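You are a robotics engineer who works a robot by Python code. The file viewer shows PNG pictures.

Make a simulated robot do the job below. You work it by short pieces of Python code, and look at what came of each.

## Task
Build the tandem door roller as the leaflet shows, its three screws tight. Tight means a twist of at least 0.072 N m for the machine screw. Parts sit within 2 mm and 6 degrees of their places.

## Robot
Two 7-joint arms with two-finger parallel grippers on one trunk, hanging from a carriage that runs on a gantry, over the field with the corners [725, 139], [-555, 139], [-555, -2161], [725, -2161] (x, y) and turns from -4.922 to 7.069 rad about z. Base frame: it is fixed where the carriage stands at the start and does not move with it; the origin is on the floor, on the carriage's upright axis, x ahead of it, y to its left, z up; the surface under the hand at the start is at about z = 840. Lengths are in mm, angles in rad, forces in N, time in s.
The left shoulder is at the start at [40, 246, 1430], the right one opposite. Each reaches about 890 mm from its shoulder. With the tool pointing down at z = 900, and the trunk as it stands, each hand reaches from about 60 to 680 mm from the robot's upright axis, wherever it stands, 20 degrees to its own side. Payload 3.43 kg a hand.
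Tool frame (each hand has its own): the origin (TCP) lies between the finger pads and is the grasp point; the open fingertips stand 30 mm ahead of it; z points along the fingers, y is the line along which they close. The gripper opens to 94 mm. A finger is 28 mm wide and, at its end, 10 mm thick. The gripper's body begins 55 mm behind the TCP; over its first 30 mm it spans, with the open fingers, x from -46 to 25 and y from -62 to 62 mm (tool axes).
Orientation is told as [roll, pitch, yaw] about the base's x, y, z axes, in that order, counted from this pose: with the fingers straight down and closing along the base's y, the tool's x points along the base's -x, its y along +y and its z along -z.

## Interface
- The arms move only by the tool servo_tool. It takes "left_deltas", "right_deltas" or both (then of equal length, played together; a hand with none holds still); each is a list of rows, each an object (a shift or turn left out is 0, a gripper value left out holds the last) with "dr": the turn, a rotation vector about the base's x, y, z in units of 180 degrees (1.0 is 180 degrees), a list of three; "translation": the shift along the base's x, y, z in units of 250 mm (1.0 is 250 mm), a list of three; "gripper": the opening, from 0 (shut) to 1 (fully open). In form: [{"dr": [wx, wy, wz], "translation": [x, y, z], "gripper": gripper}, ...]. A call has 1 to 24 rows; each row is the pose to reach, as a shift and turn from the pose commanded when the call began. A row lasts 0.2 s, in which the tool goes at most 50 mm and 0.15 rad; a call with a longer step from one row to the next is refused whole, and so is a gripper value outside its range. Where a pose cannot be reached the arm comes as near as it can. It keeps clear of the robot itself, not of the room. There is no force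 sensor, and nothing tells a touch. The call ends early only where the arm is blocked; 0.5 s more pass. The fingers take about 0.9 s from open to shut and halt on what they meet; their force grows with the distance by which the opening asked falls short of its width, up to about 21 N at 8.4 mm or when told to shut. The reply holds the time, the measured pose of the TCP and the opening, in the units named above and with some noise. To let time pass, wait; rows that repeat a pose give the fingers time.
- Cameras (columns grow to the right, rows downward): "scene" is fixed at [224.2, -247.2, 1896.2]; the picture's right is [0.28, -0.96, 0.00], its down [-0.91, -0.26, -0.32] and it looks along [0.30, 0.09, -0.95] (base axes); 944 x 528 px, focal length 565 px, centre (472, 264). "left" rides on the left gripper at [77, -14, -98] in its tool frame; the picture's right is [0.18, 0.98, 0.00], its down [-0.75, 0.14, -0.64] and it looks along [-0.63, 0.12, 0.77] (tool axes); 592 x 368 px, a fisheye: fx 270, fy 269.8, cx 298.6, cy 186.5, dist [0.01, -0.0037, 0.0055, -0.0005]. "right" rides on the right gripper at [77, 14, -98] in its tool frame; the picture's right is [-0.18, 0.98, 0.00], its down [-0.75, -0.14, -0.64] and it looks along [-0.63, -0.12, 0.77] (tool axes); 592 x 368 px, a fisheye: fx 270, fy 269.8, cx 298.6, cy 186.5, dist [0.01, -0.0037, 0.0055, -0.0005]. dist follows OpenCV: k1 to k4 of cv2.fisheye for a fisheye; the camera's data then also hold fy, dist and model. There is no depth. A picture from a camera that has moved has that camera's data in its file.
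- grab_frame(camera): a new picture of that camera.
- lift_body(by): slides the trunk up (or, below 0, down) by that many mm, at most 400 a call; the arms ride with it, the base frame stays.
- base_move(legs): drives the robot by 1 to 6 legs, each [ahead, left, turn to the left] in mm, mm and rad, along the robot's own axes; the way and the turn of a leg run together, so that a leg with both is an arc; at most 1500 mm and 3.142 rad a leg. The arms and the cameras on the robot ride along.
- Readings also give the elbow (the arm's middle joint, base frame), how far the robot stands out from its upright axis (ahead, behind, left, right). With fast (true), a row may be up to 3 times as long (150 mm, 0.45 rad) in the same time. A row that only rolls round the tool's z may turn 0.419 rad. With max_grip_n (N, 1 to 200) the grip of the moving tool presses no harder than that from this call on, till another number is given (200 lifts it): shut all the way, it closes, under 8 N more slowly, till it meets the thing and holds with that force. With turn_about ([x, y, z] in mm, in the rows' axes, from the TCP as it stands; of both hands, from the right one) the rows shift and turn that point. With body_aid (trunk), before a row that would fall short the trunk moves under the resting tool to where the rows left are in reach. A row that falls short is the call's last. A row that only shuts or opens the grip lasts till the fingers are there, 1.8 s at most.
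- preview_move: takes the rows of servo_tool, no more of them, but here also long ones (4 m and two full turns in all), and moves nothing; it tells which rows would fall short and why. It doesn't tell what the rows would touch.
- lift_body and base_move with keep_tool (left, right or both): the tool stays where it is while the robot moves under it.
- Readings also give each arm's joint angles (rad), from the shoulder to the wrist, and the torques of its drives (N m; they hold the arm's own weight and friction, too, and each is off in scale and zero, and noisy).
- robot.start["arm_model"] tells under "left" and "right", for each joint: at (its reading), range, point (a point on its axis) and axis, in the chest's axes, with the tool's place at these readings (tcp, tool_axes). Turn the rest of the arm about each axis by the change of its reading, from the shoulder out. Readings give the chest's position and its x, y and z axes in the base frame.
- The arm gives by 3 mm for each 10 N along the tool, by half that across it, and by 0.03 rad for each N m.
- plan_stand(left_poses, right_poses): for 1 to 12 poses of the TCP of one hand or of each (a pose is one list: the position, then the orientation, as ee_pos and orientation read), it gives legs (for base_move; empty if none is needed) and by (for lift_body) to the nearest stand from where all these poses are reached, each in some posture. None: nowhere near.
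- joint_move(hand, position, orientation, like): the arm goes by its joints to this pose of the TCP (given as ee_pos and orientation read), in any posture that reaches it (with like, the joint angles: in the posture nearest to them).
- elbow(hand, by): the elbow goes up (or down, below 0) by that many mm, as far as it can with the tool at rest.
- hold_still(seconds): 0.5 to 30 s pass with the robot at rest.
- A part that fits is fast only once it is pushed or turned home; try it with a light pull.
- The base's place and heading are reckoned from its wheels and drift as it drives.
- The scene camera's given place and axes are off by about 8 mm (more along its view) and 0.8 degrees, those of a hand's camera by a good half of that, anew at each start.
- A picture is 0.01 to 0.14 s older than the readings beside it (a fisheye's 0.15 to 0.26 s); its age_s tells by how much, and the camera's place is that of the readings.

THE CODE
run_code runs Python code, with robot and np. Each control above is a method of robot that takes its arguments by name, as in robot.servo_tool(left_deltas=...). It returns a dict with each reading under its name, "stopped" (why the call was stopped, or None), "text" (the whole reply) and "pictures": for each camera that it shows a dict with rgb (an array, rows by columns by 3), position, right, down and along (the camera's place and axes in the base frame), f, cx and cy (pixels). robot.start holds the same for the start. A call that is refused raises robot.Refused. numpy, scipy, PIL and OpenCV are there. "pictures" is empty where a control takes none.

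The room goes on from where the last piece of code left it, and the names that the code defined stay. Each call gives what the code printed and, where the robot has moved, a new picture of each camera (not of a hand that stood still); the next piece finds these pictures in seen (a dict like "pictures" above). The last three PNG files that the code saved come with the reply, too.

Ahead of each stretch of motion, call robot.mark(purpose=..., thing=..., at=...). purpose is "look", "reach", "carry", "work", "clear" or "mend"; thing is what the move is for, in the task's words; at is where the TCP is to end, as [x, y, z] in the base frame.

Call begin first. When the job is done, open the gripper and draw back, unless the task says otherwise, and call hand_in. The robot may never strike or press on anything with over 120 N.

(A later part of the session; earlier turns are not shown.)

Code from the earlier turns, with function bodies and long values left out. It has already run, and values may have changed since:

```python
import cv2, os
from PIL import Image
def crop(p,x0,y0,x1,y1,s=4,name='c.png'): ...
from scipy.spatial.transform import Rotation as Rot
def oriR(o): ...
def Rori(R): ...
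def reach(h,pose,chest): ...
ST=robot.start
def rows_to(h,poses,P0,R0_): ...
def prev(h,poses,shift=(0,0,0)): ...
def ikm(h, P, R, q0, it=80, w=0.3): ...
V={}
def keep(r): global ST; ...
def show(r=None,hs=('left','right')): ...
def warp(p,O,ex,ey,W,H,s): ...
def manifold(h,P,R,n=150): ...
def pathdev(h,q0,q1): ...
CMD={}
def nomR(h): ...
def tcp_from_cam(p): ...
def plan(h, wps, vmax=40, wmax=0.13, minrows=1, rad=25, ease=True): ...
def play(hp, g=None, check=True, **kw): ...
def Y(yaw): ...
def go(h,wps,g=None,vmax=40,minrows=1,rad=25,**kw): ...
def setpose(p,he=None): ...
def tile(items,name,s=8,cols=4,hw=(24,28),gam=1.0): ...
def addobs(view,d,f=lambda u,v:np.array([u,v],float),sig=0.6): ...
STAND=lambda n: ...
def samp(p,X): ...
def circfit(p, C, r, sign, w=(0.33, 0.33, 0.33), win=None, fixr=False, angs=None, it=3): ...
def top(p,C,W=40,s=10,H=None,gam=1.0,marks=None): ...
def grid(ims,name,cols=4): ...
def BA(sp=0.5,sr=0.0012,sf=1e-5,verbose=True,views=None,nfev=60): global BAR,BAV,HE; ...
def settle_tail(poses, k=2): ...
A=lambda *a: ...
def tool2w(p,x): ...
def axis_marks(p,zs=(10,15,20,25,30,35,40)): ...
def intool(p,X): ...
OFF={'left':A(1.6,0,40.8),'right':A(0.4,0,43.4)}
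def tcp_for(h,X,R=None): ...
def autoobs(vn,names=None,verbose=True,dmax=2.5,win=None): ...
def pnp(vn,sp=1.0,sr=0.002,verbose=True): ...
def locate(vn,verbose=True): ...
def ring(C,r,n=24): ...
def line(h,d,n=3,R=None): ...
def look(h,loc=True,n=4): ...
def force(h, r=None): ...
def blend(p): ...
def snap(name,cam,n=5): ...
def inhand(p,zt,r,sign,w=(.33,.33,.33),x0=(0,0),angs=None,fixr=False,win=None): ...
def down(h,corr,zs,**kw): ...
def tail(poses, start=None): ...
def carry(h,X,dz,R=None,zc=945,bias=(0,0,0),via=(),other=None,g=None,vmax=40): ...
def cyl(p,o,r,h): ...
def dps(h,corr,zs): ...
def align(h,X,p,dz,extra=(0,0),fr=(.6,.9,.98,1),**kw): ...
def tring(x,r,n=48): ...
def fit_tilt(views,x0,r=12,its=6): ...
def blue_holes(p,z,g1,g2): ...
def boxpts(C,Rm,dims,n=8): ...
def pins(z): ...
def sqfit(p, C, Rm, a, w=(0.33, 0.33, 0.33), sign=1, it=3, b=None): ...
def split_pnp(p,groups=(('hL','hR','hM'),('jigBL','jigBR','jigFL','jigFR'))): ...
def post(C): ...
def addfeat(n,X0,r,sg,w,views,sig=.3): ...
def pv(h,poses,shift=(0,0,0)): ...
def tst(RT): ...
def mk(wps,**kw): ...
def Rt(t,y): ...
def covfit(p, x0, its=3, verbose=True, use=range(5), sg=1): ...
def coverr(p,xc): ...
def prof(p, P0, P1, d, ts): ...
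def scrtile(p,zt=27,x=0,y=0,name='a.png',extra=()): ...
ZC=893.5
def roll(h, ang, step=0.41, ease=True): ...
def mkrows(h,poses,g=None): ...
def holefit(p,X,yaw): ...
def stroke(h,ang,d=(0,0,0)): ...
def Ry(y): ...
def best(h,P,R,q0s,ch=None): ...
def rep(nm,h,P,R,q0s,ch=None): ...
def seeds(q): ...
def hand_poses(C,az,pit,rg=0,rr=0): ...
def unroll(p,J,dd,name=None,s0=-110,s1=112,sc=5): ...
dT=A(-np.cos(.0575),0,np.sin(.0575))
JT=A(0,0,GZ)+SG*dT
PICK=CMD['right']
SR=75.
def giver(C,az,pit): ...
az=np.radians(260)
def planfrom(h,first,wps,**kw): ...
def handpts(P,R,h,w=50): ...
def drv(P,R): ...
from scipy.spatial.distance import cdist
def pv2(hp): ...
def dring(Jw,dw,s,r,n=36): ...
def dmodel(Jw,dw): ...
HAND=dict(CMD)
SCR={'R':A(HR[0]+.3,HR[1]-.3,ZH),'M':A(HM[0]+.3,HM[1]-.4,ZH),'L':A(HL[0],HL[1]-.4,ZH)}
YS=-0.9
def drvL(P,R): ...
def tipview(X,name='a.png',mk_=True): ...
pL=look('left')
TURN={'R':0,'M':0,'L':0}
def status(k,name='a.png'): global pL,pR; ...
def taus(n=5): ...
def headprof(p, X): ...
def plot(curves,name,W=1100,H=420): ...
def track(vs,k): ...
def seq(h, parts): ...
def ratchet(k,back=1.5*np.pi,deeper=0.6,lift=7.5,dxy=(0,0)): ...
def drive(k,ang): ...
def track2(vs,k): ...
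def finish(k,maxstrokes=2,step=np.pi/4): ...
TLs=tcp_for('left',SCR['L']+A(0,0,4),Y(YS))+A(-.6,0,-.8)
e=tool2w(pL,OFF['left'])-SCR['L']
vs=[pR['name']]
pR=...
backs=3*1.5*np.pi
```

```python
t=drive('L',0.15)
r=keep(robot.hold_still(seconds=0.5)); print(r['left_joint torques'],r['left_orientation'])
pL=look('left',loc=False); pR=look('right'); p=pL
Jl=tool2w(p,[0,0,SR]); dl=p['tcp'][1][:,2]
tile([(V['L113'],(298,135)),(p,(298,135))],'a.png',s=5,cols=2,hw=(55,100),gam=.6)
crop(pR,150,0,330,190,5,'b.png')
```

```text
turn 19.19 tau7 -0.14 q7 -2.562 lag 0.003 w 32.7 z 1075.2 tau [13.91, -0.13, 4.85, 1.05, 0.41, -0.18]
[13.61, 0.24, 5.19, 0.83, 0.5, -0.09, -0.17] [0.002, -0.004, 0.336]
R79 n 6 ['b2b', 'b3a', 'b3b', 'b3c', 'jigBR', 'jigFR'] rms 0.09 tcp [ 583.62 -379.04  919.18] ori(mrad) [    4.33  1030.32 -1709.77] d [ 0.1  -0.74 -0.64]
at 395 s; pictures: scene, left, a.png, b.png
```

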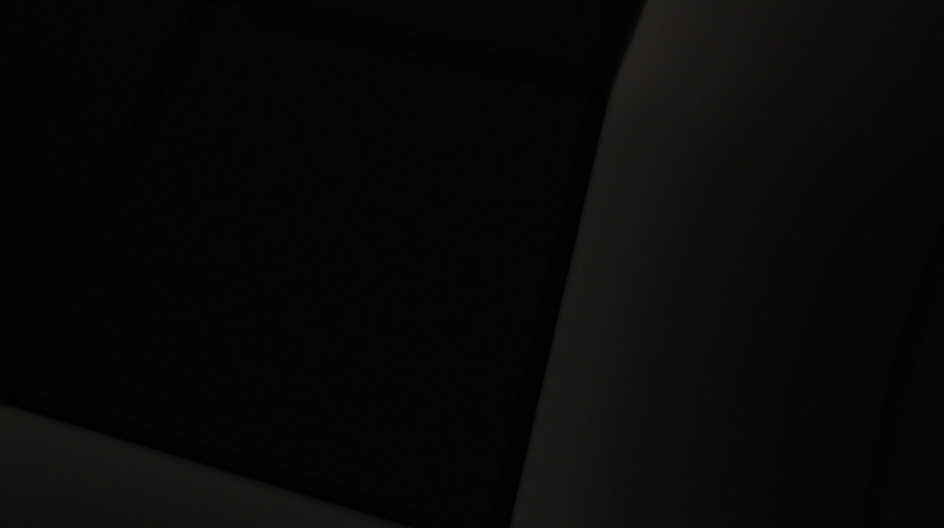

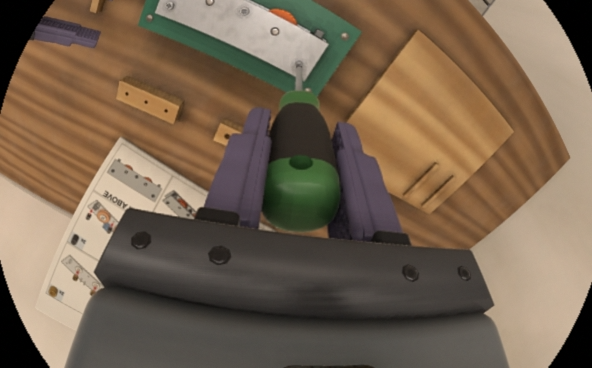

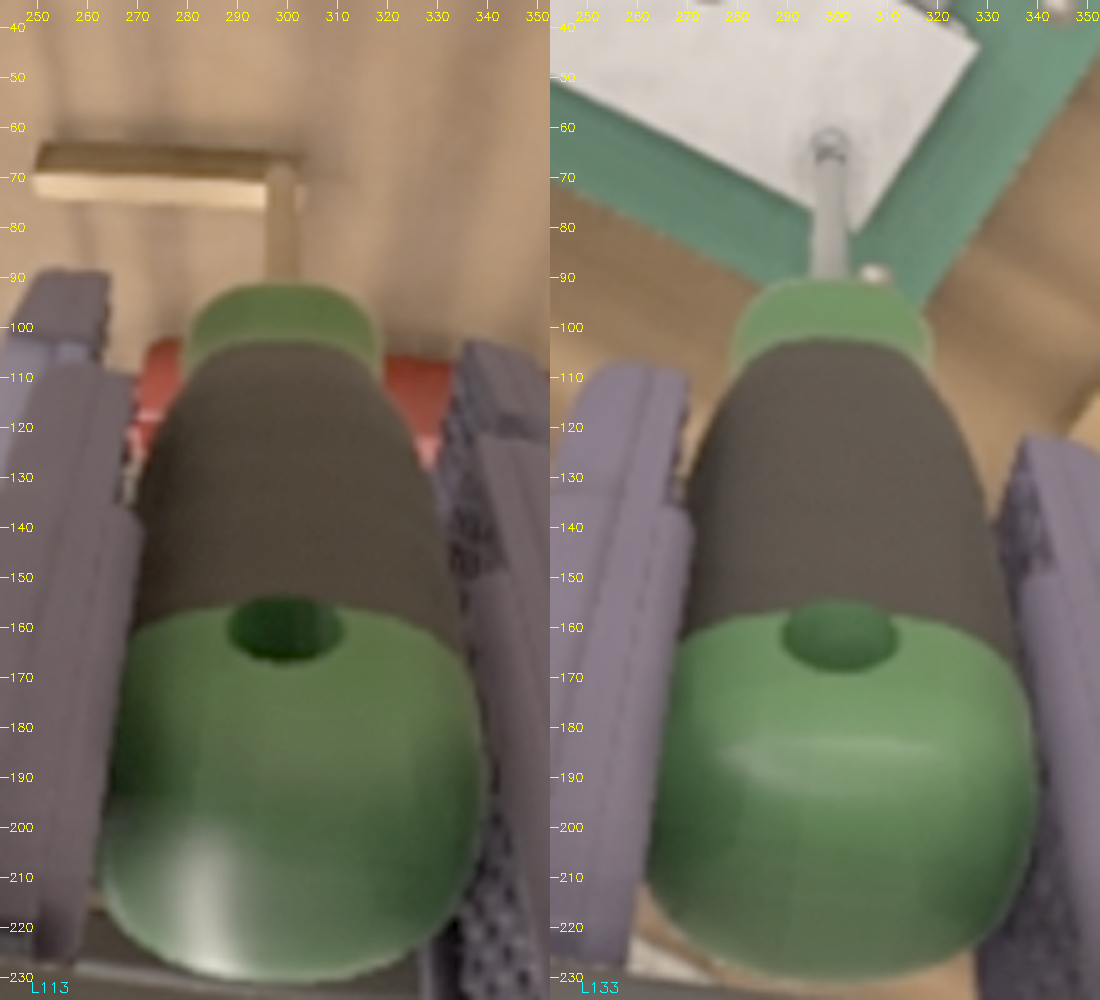

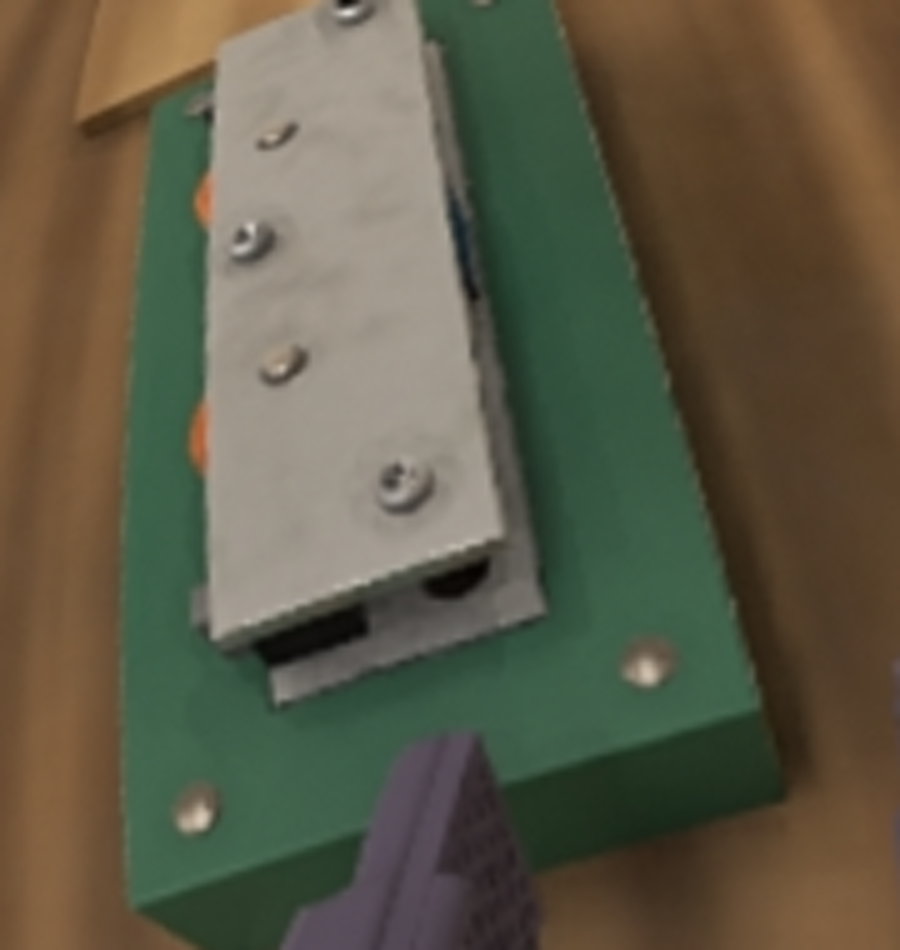

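```python
P0,R_=CMD['left']; yaw_now=YS-(TURN['L']-backs); print(yaw_now,Rori(R_))
PH,RH=HAND['left']; PG,RG=HAND['right']
Rb=R_@Rot.from_rotvec([0,0,-.03]).as_matrix()
psL=planfrom('left',[(P0+A(0,0,2),Rb),(P0+A(0,0,7),Rb),(P0+A(0,0,15),Rb)],[(P0+A(3,-8,30),Y(yaw_now+.35)),(A(585,-235,1110),Y(-3.3)),(PH+A(-10,24,25),Rot.from_rotvec([.26,0,0]).as_matrix()@RH@Rot.from_rotvec([0,0,.3]).as_matrix()),(PH,RH)],rad=25,wmax=.148)
P1,R1=CMD['right']; zb=RG[:,2]
psR=[CMD['right']]*10+tail(plan('right',[(A(596,-428,985),Rot.from_matrix([RG,R1]).mean().as_matrix()),(PG-zb*68,RG),(PG-zb*48,RG)],rad=35,vmax=14))
print(len(psL),len(psR))
md=[]
for i in range(max(len(psL),len(psR))):
    a=psL[min(i,len(psL)-1)]; b=psR[min(i,len(psR)-1)]
    md.append((i,round(drvL(*a)[-1][2]),round(cdist(handpts(*a,'left',32),handpts(*b,'right',46)).min()),round(cdist(drvL(*a),handpts(*b,'right',46)).min())))
print(md)
print(pv2({'left':psL,'right':psR}))
```

```text
-5.950000000000003 [0.   0.   0.33]
37 28
[(0, 896, 204, 202), (1, 901, 206, 202), (2, 909, 209, 202), (3, 912, 209, 201), (4, 919, 209, 197), (5, 924, 208, 190), (6, 925, 197, 187), (7, 926, 186, 182), (8, 926, 178, 177), (9, 927, 173, 171), (10, 927, 170, 169), (11, 928, 166, 171), (12, 928, 159, 174), (13, 929, 155, 176), (14, 929, 155, 178), (15, 930, 156, 178), (16, 930, 156, 176), (17, 930, 154, 172), (18, 931, 142, 166), (19, 931, 131, 160), (20, 931, 125, 154), (21, 930, 118, 146), (22, 929, 107, 134), (23, 928, 87, 113), (24, 928, 77, 103), (25, 927, 70, 94), (26, 926, 64, 85), (27, 926, 59, 77), (28, 926, 56, 69), (29, 926, 55, 63), (30, 925, 46, 55), (31, 923, 33, 46), (32, 923, 25, 43), (33, 923, 25, 42), (34, 923, 24, 43), (35, 923, 24, 43), (36, 923, 24, 43)]
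every row is in reach
at 395 s; pictures: scene
```

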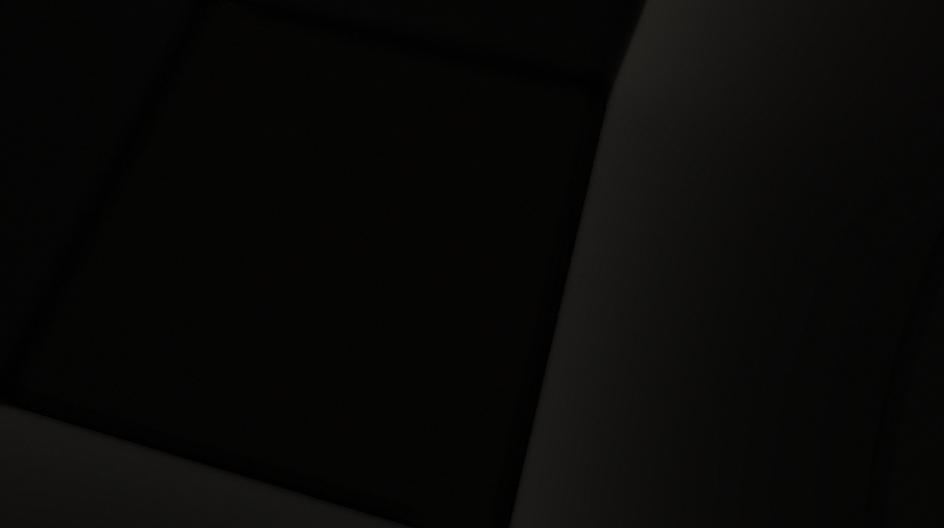

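```python
robot.mark(purpose='carry',thing='screwdriver',at=PH.tolist())
play({'left':psL,'right':psR}); show()
pL=look('left',loc=False); pR=look('right',loc=False)
Jw=pR['tcp'][0]+pR['tcp'][1]@(JT+A(0,0,48)); dw=pR['tcp'][1]@dT
unroll(pR,Jw,dw,'a.png',s0=-110,sc=5.5);
```

```text
t 402.7 stopped None chest [266.3, -200.7, 1525.5]
  left [624.5, -319.7, 1068.9] [0.001, -0.621, -1.748] w 32.7 q [1.002, 0.267, -1.613, 1.588, -0.817, -0.201, 0.887] tau [15.71, -3.1, 7.95, 3.74, 1.47, 0.13, 0.08]
  right [610.6, -404.0, 1063.3] [-0.001, 0.891, -1.747] w 45.3 q [1.178, 1.175, -2.128, 1.923, -0.119, 0.25, -2.421] tau [10.91, 3.25, 5.89, 2.99, 1.1, 0.76, 0.08]
at 403 s; pictures: scene, right, left, a.png
```

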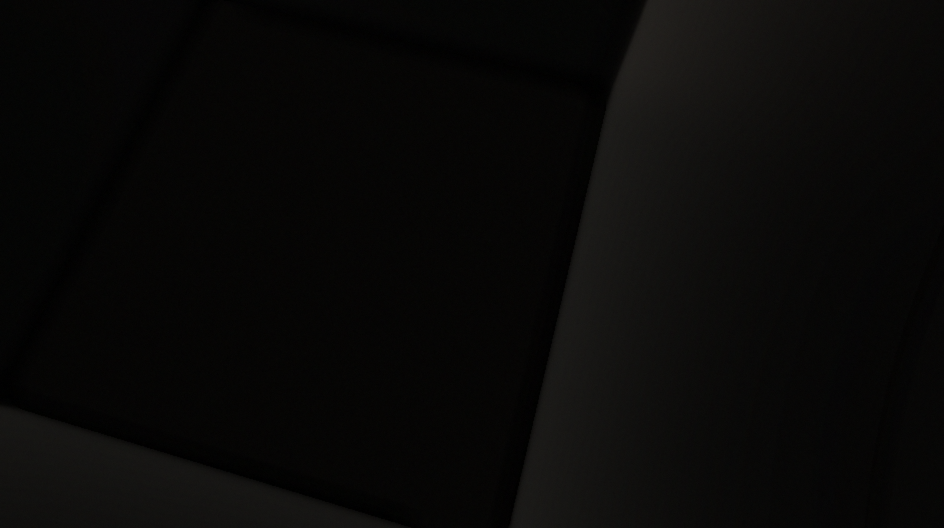

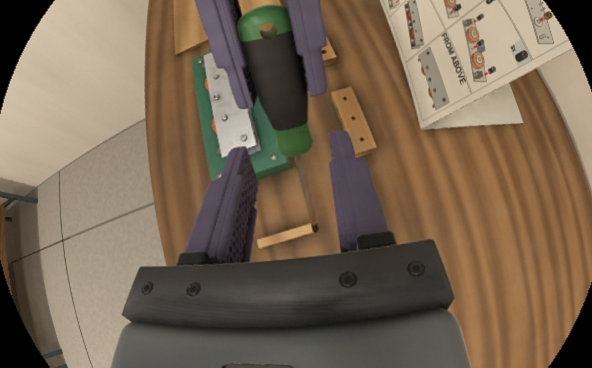

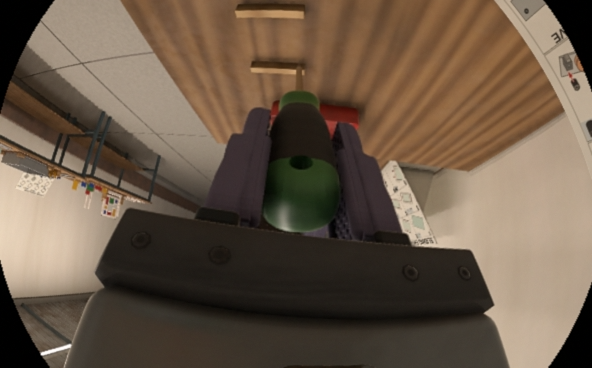

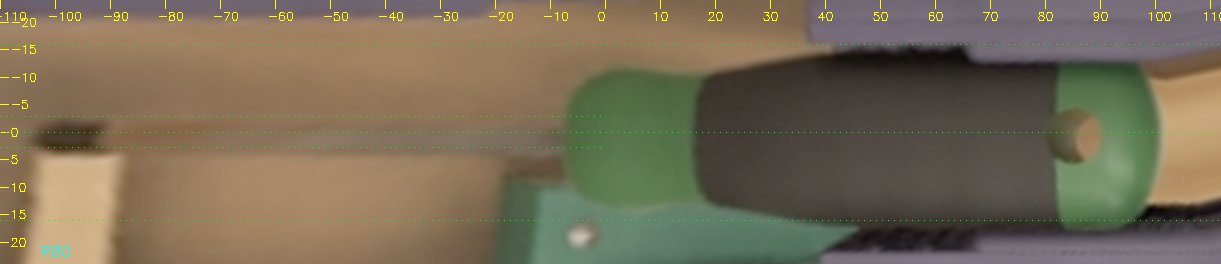

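```python
P1,R1=CMD['right']; d=R1@A(0,-0.9,48)
robot.mark(purpose='reach',thing='screwdriver',at=(P1+d).tolist())
play({'right':[(P1+d*f,R1) for f in (.15,.42,.7,.9,.985,1,1)]},{'right':[46,46,44,42,40,40,40]}); show(hs=['right'])
pR=look('right',loc=False)
grid([unroll(pR,tool2w(pR,JT),pR['tcp'][1]@dT,s0=-70,sc=6.5),unroll(V['R52'],tool2w(V['R52'],JT),V['R52']['tcp'][1]@dT,s0=-70,sc=6.5)],'a.png',1)
```

```text
t 404.2 stopped None chest [266.3, -200.8, 1525.6]
  right [615.9, -366.8, 1033.8] [-0.003, 0.889, -1.747] w 40.6 q [1.096, 1.042, -2.105, 1.85, -0.052, 0.195, -2.395] tau [12.16, 3.4, 5.94, 3.39, 1.15, 0.7, 0.0]
at 404 s; pictures: scene, right, a.png
```

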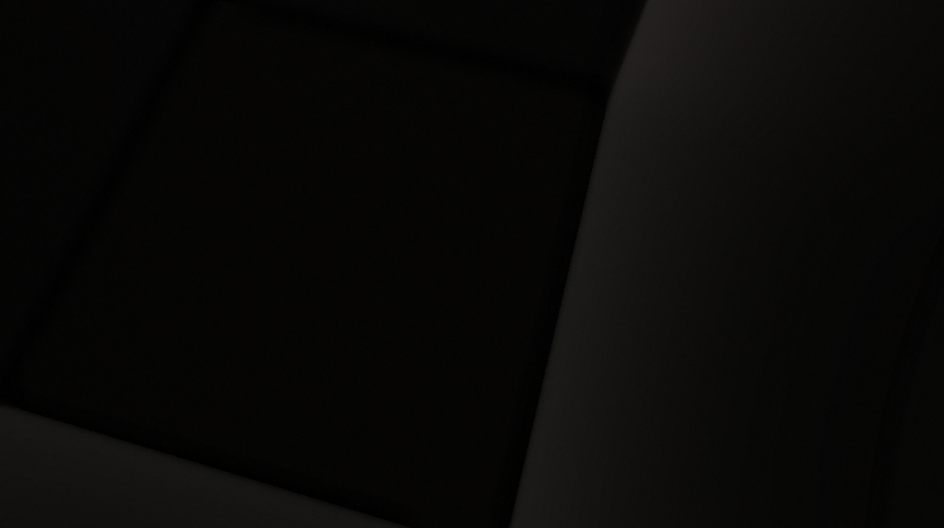

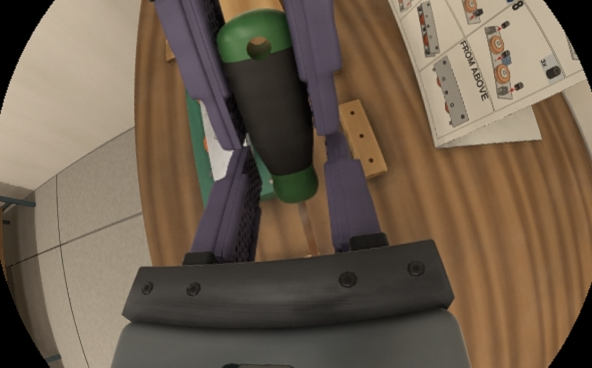

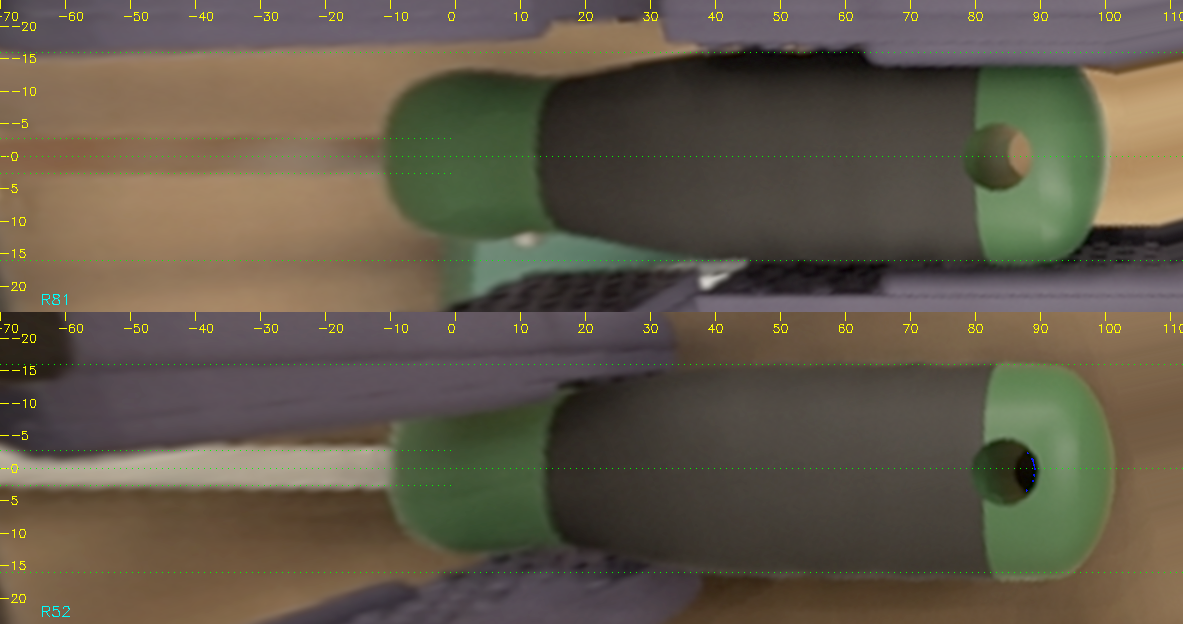

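```python
play({'right':[CMD['right']]*2},{'right':0},max_grip_n=200); show(hs=['right'])
assert 25<ST['right_gripper_width']<30
robot.mark(purpose='clear',thing='screwdriver',at=(PH-RH[:,2]*75).tolist())
play({'left':[CMD['left']]*2},{'left':52}); show()
pR=look('right',loc=False)
grid([unroll(pR,tool2w(pR,JT),pR['tcp'][1]@dT,s0=-70,sc=6.5)],'a.png',1)
P0,R_=CMD['left']; zl=R_[:,2]
REST=(A(610,-130,1110),Y(-1.75))
psL=planfrom('left',[(P0-zl*z,R_) for z in (6,22,45,68)],[(P0-zl*95,R_),(A(622,-190,1140),Rot.from_matrix([R_,REST[1]]).mean().as_matrix()),REST],rad=35,vmax=30)
PK,RK=PICK
psR=[CMD['right']]*5+tail(plan('right',[giver(A(612,-385,1018),az-.15,.85),giver(A(560,-455,985),3.3,.3),(PK+A(5,-5,75),Y(2.1)),(PK+A(0,0,30),RK),(PK+A(0,0,5),RK)],rad=40,wmax=.145,vmax=32))
print(len(psL),len(psR)); md=[]
for i in range(max(len(psL),len(psR))):
    a=psL[min(i,len(psL)-1)]; b=psR[min(i,len(psR)-1)]
    md.append((i,round(cdist(handpts(*a,'left'),handpts(*b,'right',28)).min()),round(cdist(handpts(*a,'left'),drv(*b)).min()),round(drv(*b)[:,2].min())))
print(md); print(pv2({'left':psL,'right':psR}))
```

```text
t 405.6 stopped None chest [266.3, -200.7, 1525.5]
  right [616.1, -366.7, 1033.8] [-0.003, 0.891, -1.747] w 27.7 q [1.096, 1.042, -2.105, 1.85, -0.052, 0.194, -2.395] tau [11.95, 3.57, 5.43, 3.74, 0.95, 0.82, 0.05]
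t 406.8 stopped None chest [266.3, -200.7, 1525.5]
  left [626.1, -319.1, 1069.9] [-0.001, -0.62, -1.747] w 51.8 q [1.004, 0.267, -1.613, 1.587, -0.819, -0.197, 0.885] tau [15.26, -1.82, 7.77, 3.68, 1.23, 0.12, 0.11]
  right [615.8, -366.6, 1033.5] [-0.003, 0.889, -1.747] w 27.7 q [1.096, 1.042, -2.105, 1.85, -0.052, 0.194, -2.395] tau [13.43, 4.04, 5.76, 3.29, 1.28, 0.8, 0.04]
15 30
[(0, 17, 27, 923), (1, 33, 27, 923), (2, 56, 27, 923), (3, 79, 29, 923), (4, 80, 34, 923), (5, 98, 53, 924), (6, 138, 89, 926), (7, 161, 118, 929), (8, 179, 151, 931), (9, 195, 186, 933), (10, 211, 222, 936), (11, 219, 239, 939), (12, 228, 257, 941), (13, 232, 274, 944), (14, 228, 291, 946), (15, 230, 308, 945), (16, 235, 325, 942), (17, 242, 341, 939), (18, 240, 346, 936), (19, 240, 345, 933), (20, 241, 340, 929), (21, 244, 333, 926), (22, 249, 325, 922), (23, 256, 318, 917), (24, 271, 326, 887), (25, 280, 340, 857), (26, 281, 344, 851), (27, 282, 345, 849), (28, 282, 345, 849), (29, 282, 345, 849)]
every row is in reach
at 407 s; pictures: scene, right, left, a.png
```

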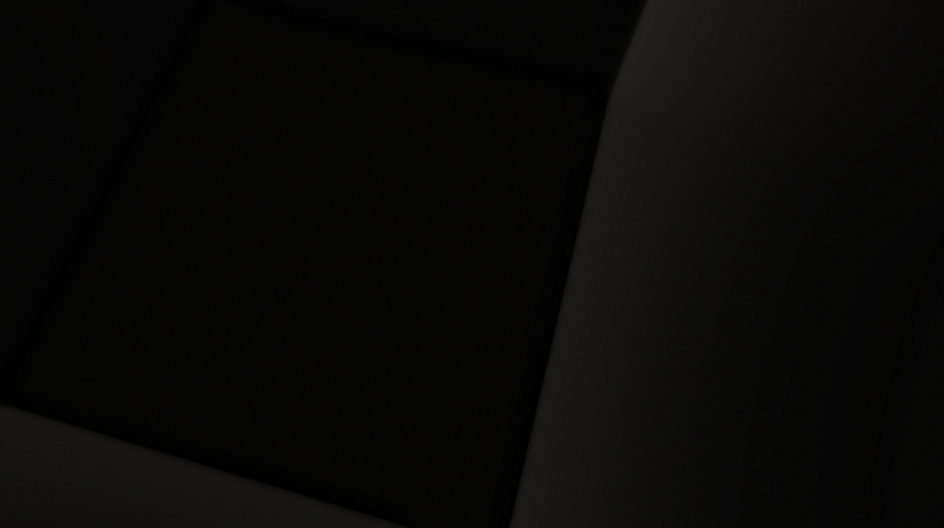

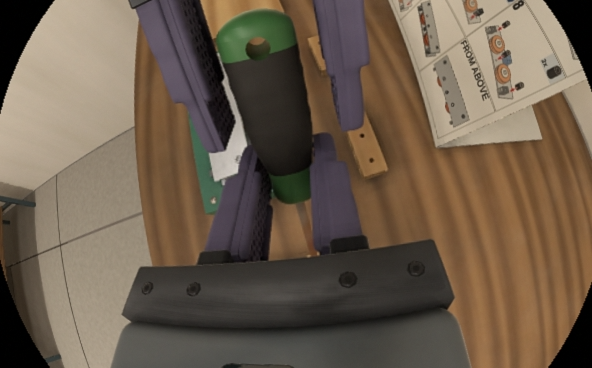

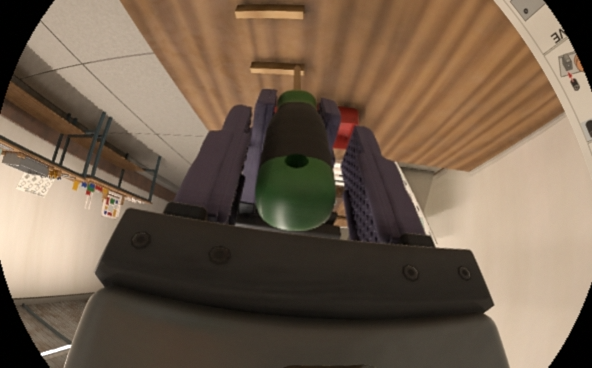

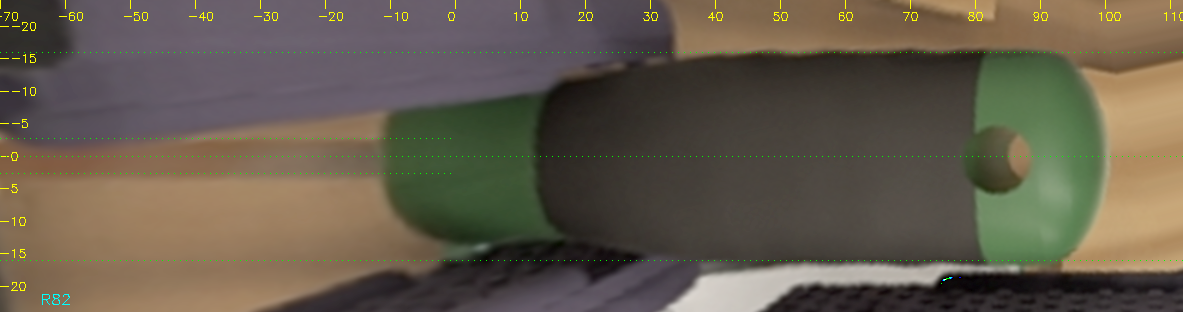

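```python
robot.mark(purpose='carry',thing='screwdriver',at=PK.tolist())
play({'left':psL,'right':psR}); show()
pR=look('right',loc=False); pL=look('left')
print(CMD['right'][0],PK)
```

```text
t 413.4 stopped None chest [266.3, -200.7, 1525.4]
  left [610.3, -128.7, 1111.0] [0.001, -0.001, -1.747] w 51.8 q [1.48, 0.346, -1.97, 1.976, -1.204, -0.246, 1.421] tau [15.86, 0.93, 7.12, 0.56, 0.24, -0.28, 0.11]
  right [464.6, -461.5, 876.8] [0.002, 0.002, 1.912] w 27.7 q [0.635, 0.902, -1.852, 1.777, -0.546, -0.707, 0.225] tau [8.28, 5.46, 3.42, 4.32, -0.03, 0.2, 0.02]
L135 n 5 ['b2a', 'b2b', 'jigBL', 'jigBR', 'jigFL'] rms 0.12 tcp [ 611.51 -129.24 1111.06] ori(mrad) [    1.59    -0.86 -1747.21] d [ 0.52 -0.04 -0.43]
[ 464.45 -461.97  877.64] [ 464.45 -461.97  872.64]
at 413 s; pictures: scene, right, left
```

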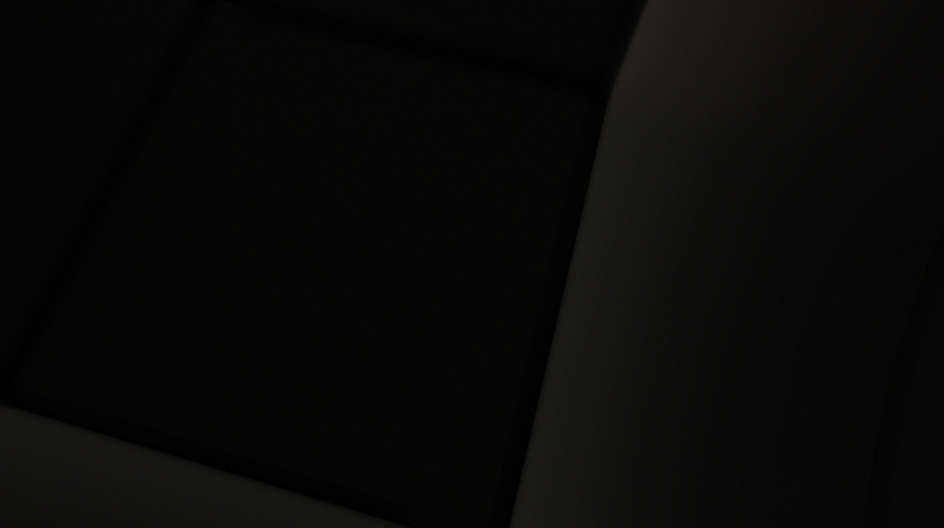

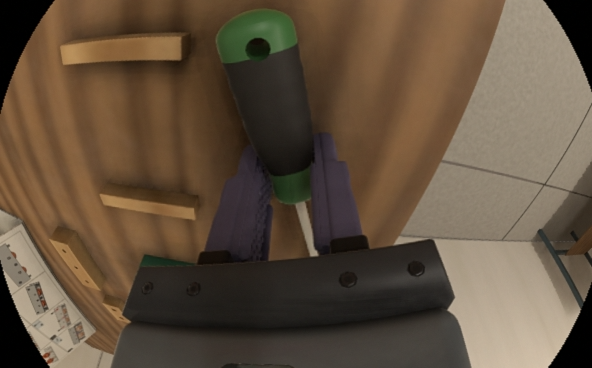

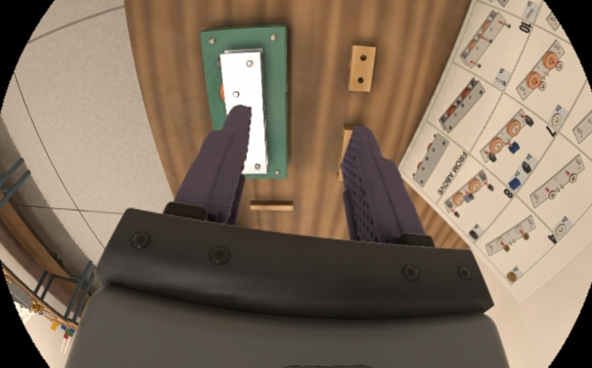

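```python
down('right',(0,0),[2.6,4.4,5.2,5.4,5.4]); show(hs=['right'])
robot.mark(purpose='clear',thing='screwdriver',at=(PK+A(0,0,150)).tolist())
play({'right':[CMD['right']]*3},{'right':50}); show(hs=['right'])
pR=look('right',loc=False)
grid([unroll(pR,tool2w(pR,JT),pR['tcp'][1]@dT,s0=-70,sc=6.5),unroll(V['R51'],tool2w(V['R51'],JT),V['R51']['tcp'][1]@dT,s0=-70,sc=6.5)],'a.png',1)
```

```text
t 414.5 stopped None chest [266.3, -200.8, 1525.4]
  right [465.0, -461.4, 872.2] [0.002, 0.0, 1.914] w 27.7 q [0.63, 0.894, -1.854, 1.761, -0.536, -0.7, 0.216] tau [8.75, 5.96, 2.69, 4.11, 0.04, 0.01, 0.11]
t 415.7 stopped None chest [266.3, -200.7, 1525.4]
  right [465.0, -461.9, 871.7] [0.001, 0.002, 1.904] w 49.8 q [0.627, 0.894, -1.852, 1.756, -0.534, -0.698, 0.222] tau [8.59, 5.45, 3.06, 3.92, -0.05, 0.14, -0.02]
at 416 s; pictures: scene, right, a.png
```

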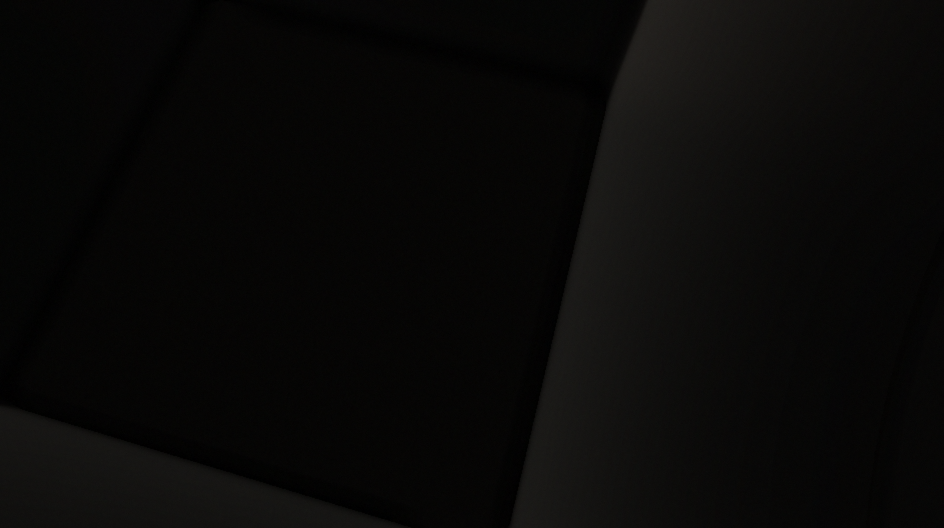

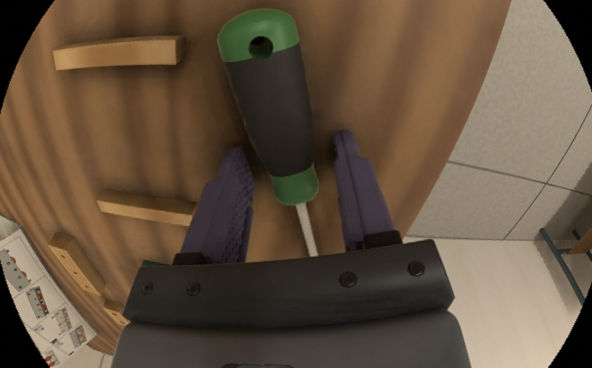

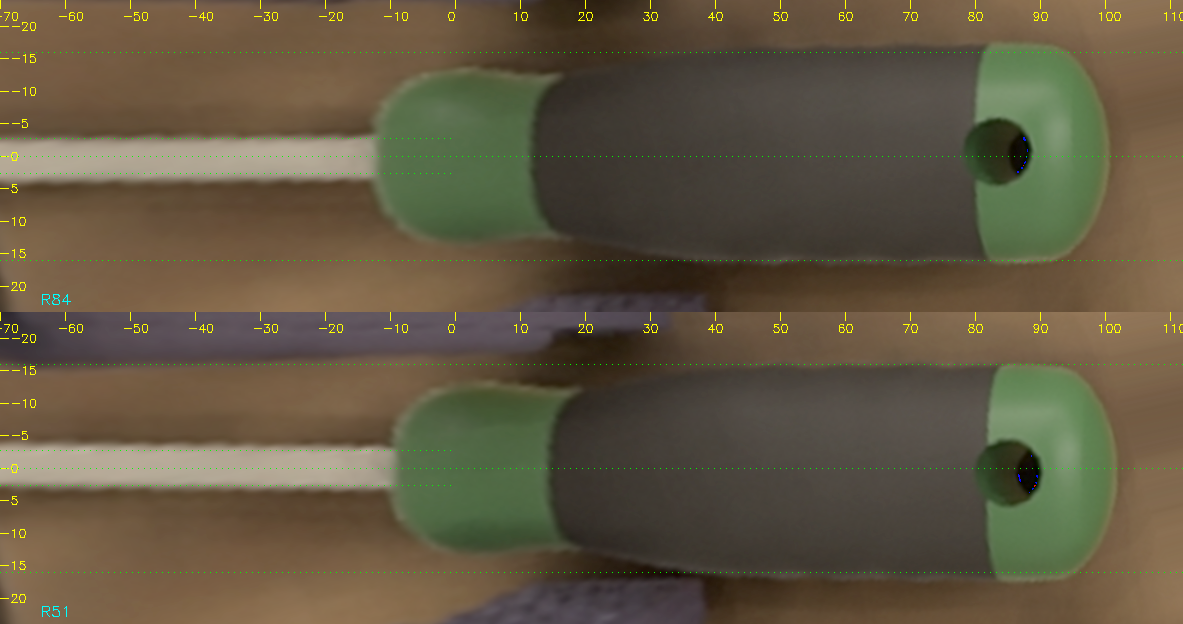

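```python
P1,R1=CMD['right']
psR=planfrom('right',[(P1+A(0,0,z),R1) for z in (6,20)],[(P1+A(0,0,70),R1),(P1+A(10,0,165),R1)],rad=25,vmax=40)
play({'right':psR,'left':[CMD['left']]},{'right':[50,50,60,94],'left':94}); show()
pR=look('right'); pL=look('left')
grid([top(pL,A(544,-211,ZC),W=240,H=110,s=5,gam=1.3),top(pR,A(460,-455,852),W=240,H=110,s=5,gam=.8)],'a.png',1)
Image.fromarray(cv2.resize(pL['rgb'],None,fx=2.2,fy=2.2,interpolation=cv2.INTER_CUBIC)).save('b.png')
crop(V['L104'],220,0,560,160,4,'c.png')
```

```text
t 417.8 stopped None chest [266.3, -200.7, 1525.6]
  left [610.3, -128.5, 1111.1] [0.001, -0.001, -1.747] w 93.9 q [1.478, 0.346, -1.97, 1.976, -1.204, -0.246, 1.421] tau [16.11, 0.04, 7.18, 0.34, 0.25, -0.27, 0.1]
  right [474.8, -462.6, 1039.1] [0.0, 0.002, 1.903] w 94.1 q [0.867, 1.11, -1.742, 2.272, -1.079, -0.738, 0.667] tau [9.3, 5.05, 4.35, 4.99, -0.12, 0.21, 0.07]
R85 n 4 ['b3a', 'b3b', 'b3c', 'caR'] rms 0.10 tcp [ 475.73 -462.34 1038.04] ori(mrad) [  -0.13    1.77 1902.94] d [ 0.47  0.29 -0.35]
L136 n 10 ['b2a', 'b2b', 'b3a', 'b3b', 'b3c', 'jigBL', 'jigBR', 'jigFL', 'jigFR', 'caR'] rms 0.17 tcp [ 611.53 -129.27 1110.75] ori(mrad) [    1.79    -1.02 -1746.13] d [ 0.96 -0.18 -0.59]
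at 418 s; pictures: scene, right, left, a.png, b.png, c.png
```

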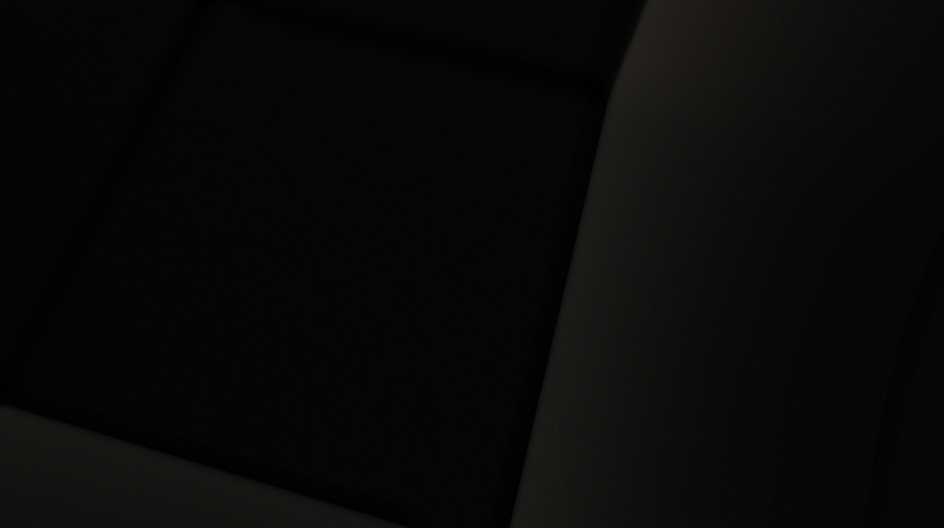

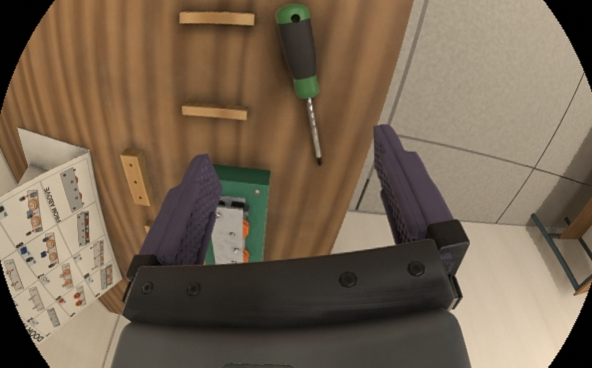

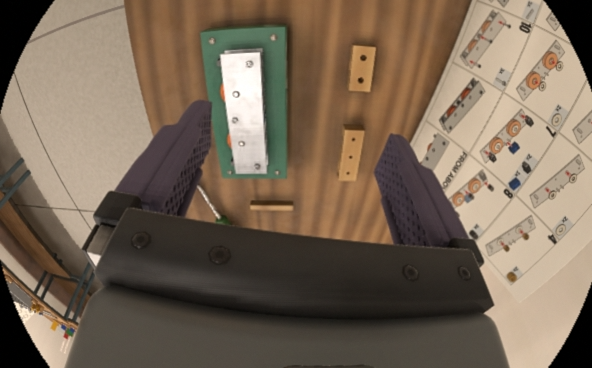

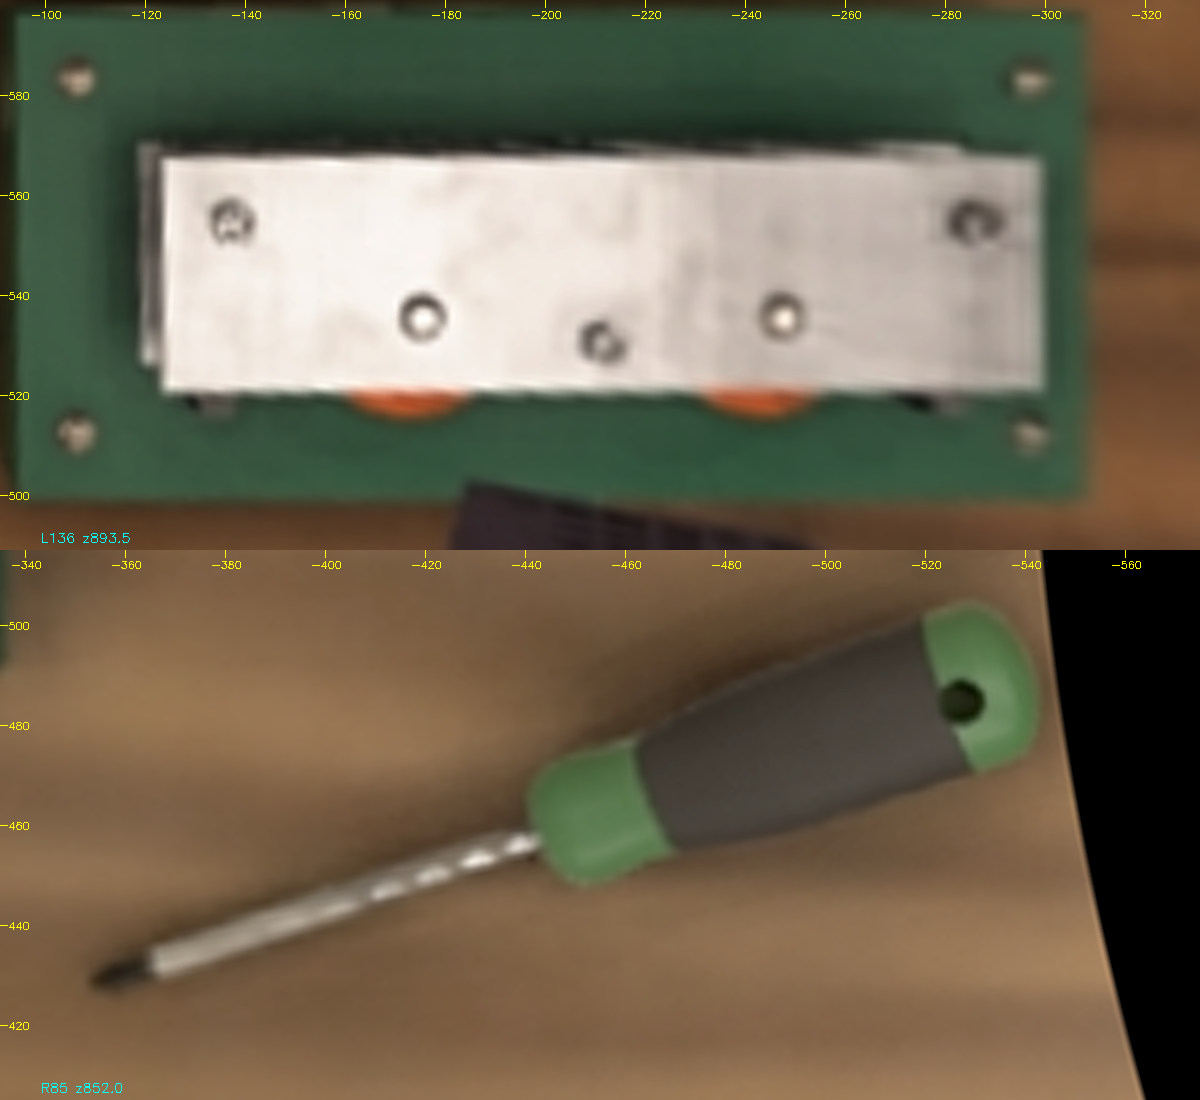

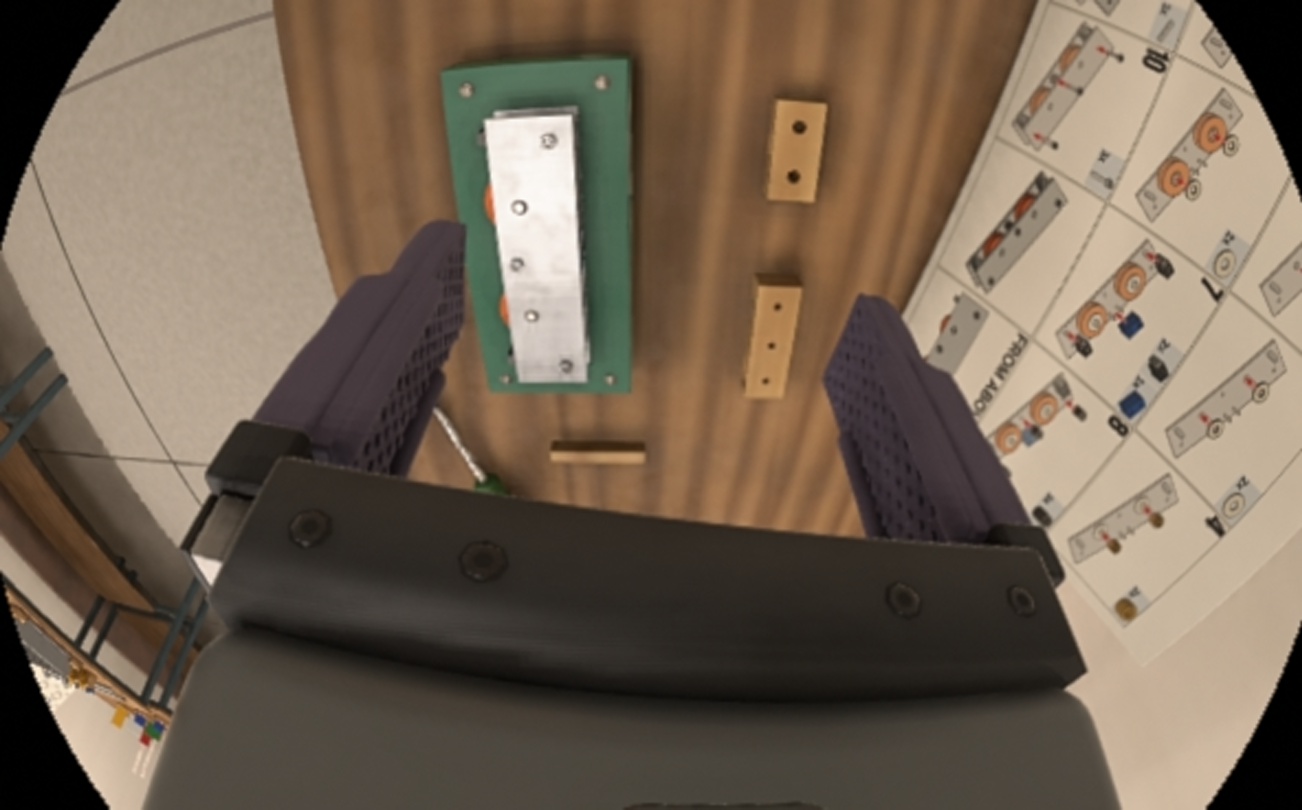

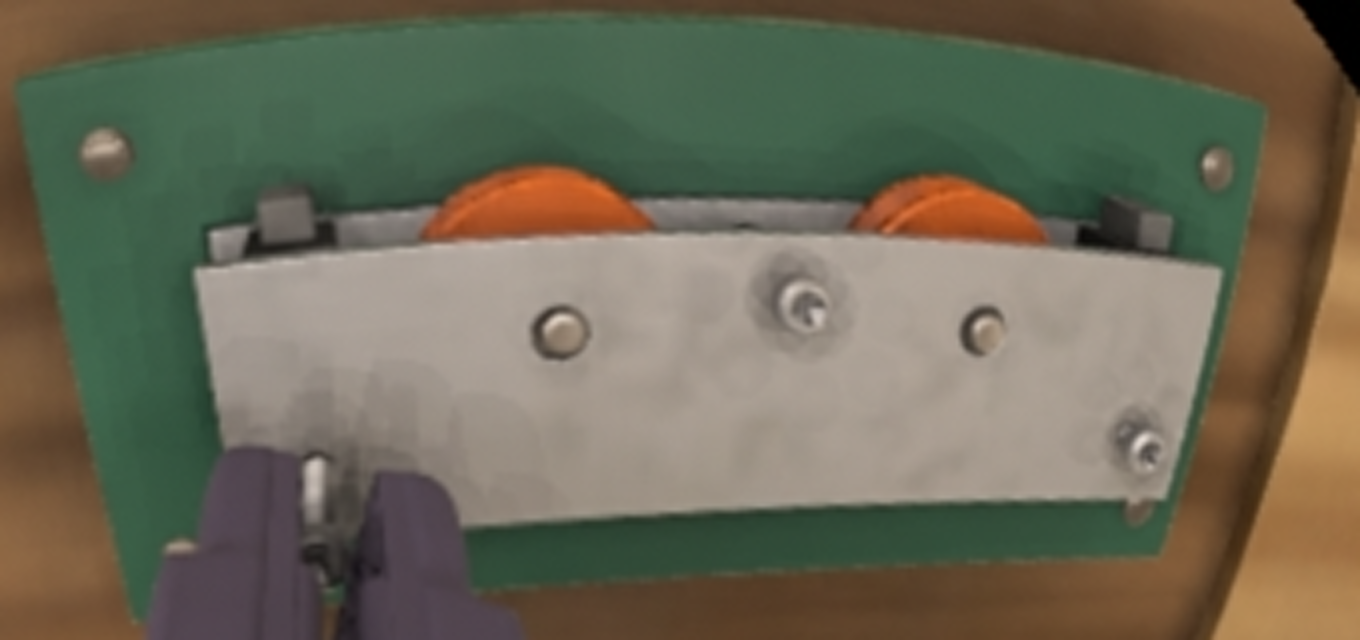

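Request:
hand_in()

```text
Handed in.
```

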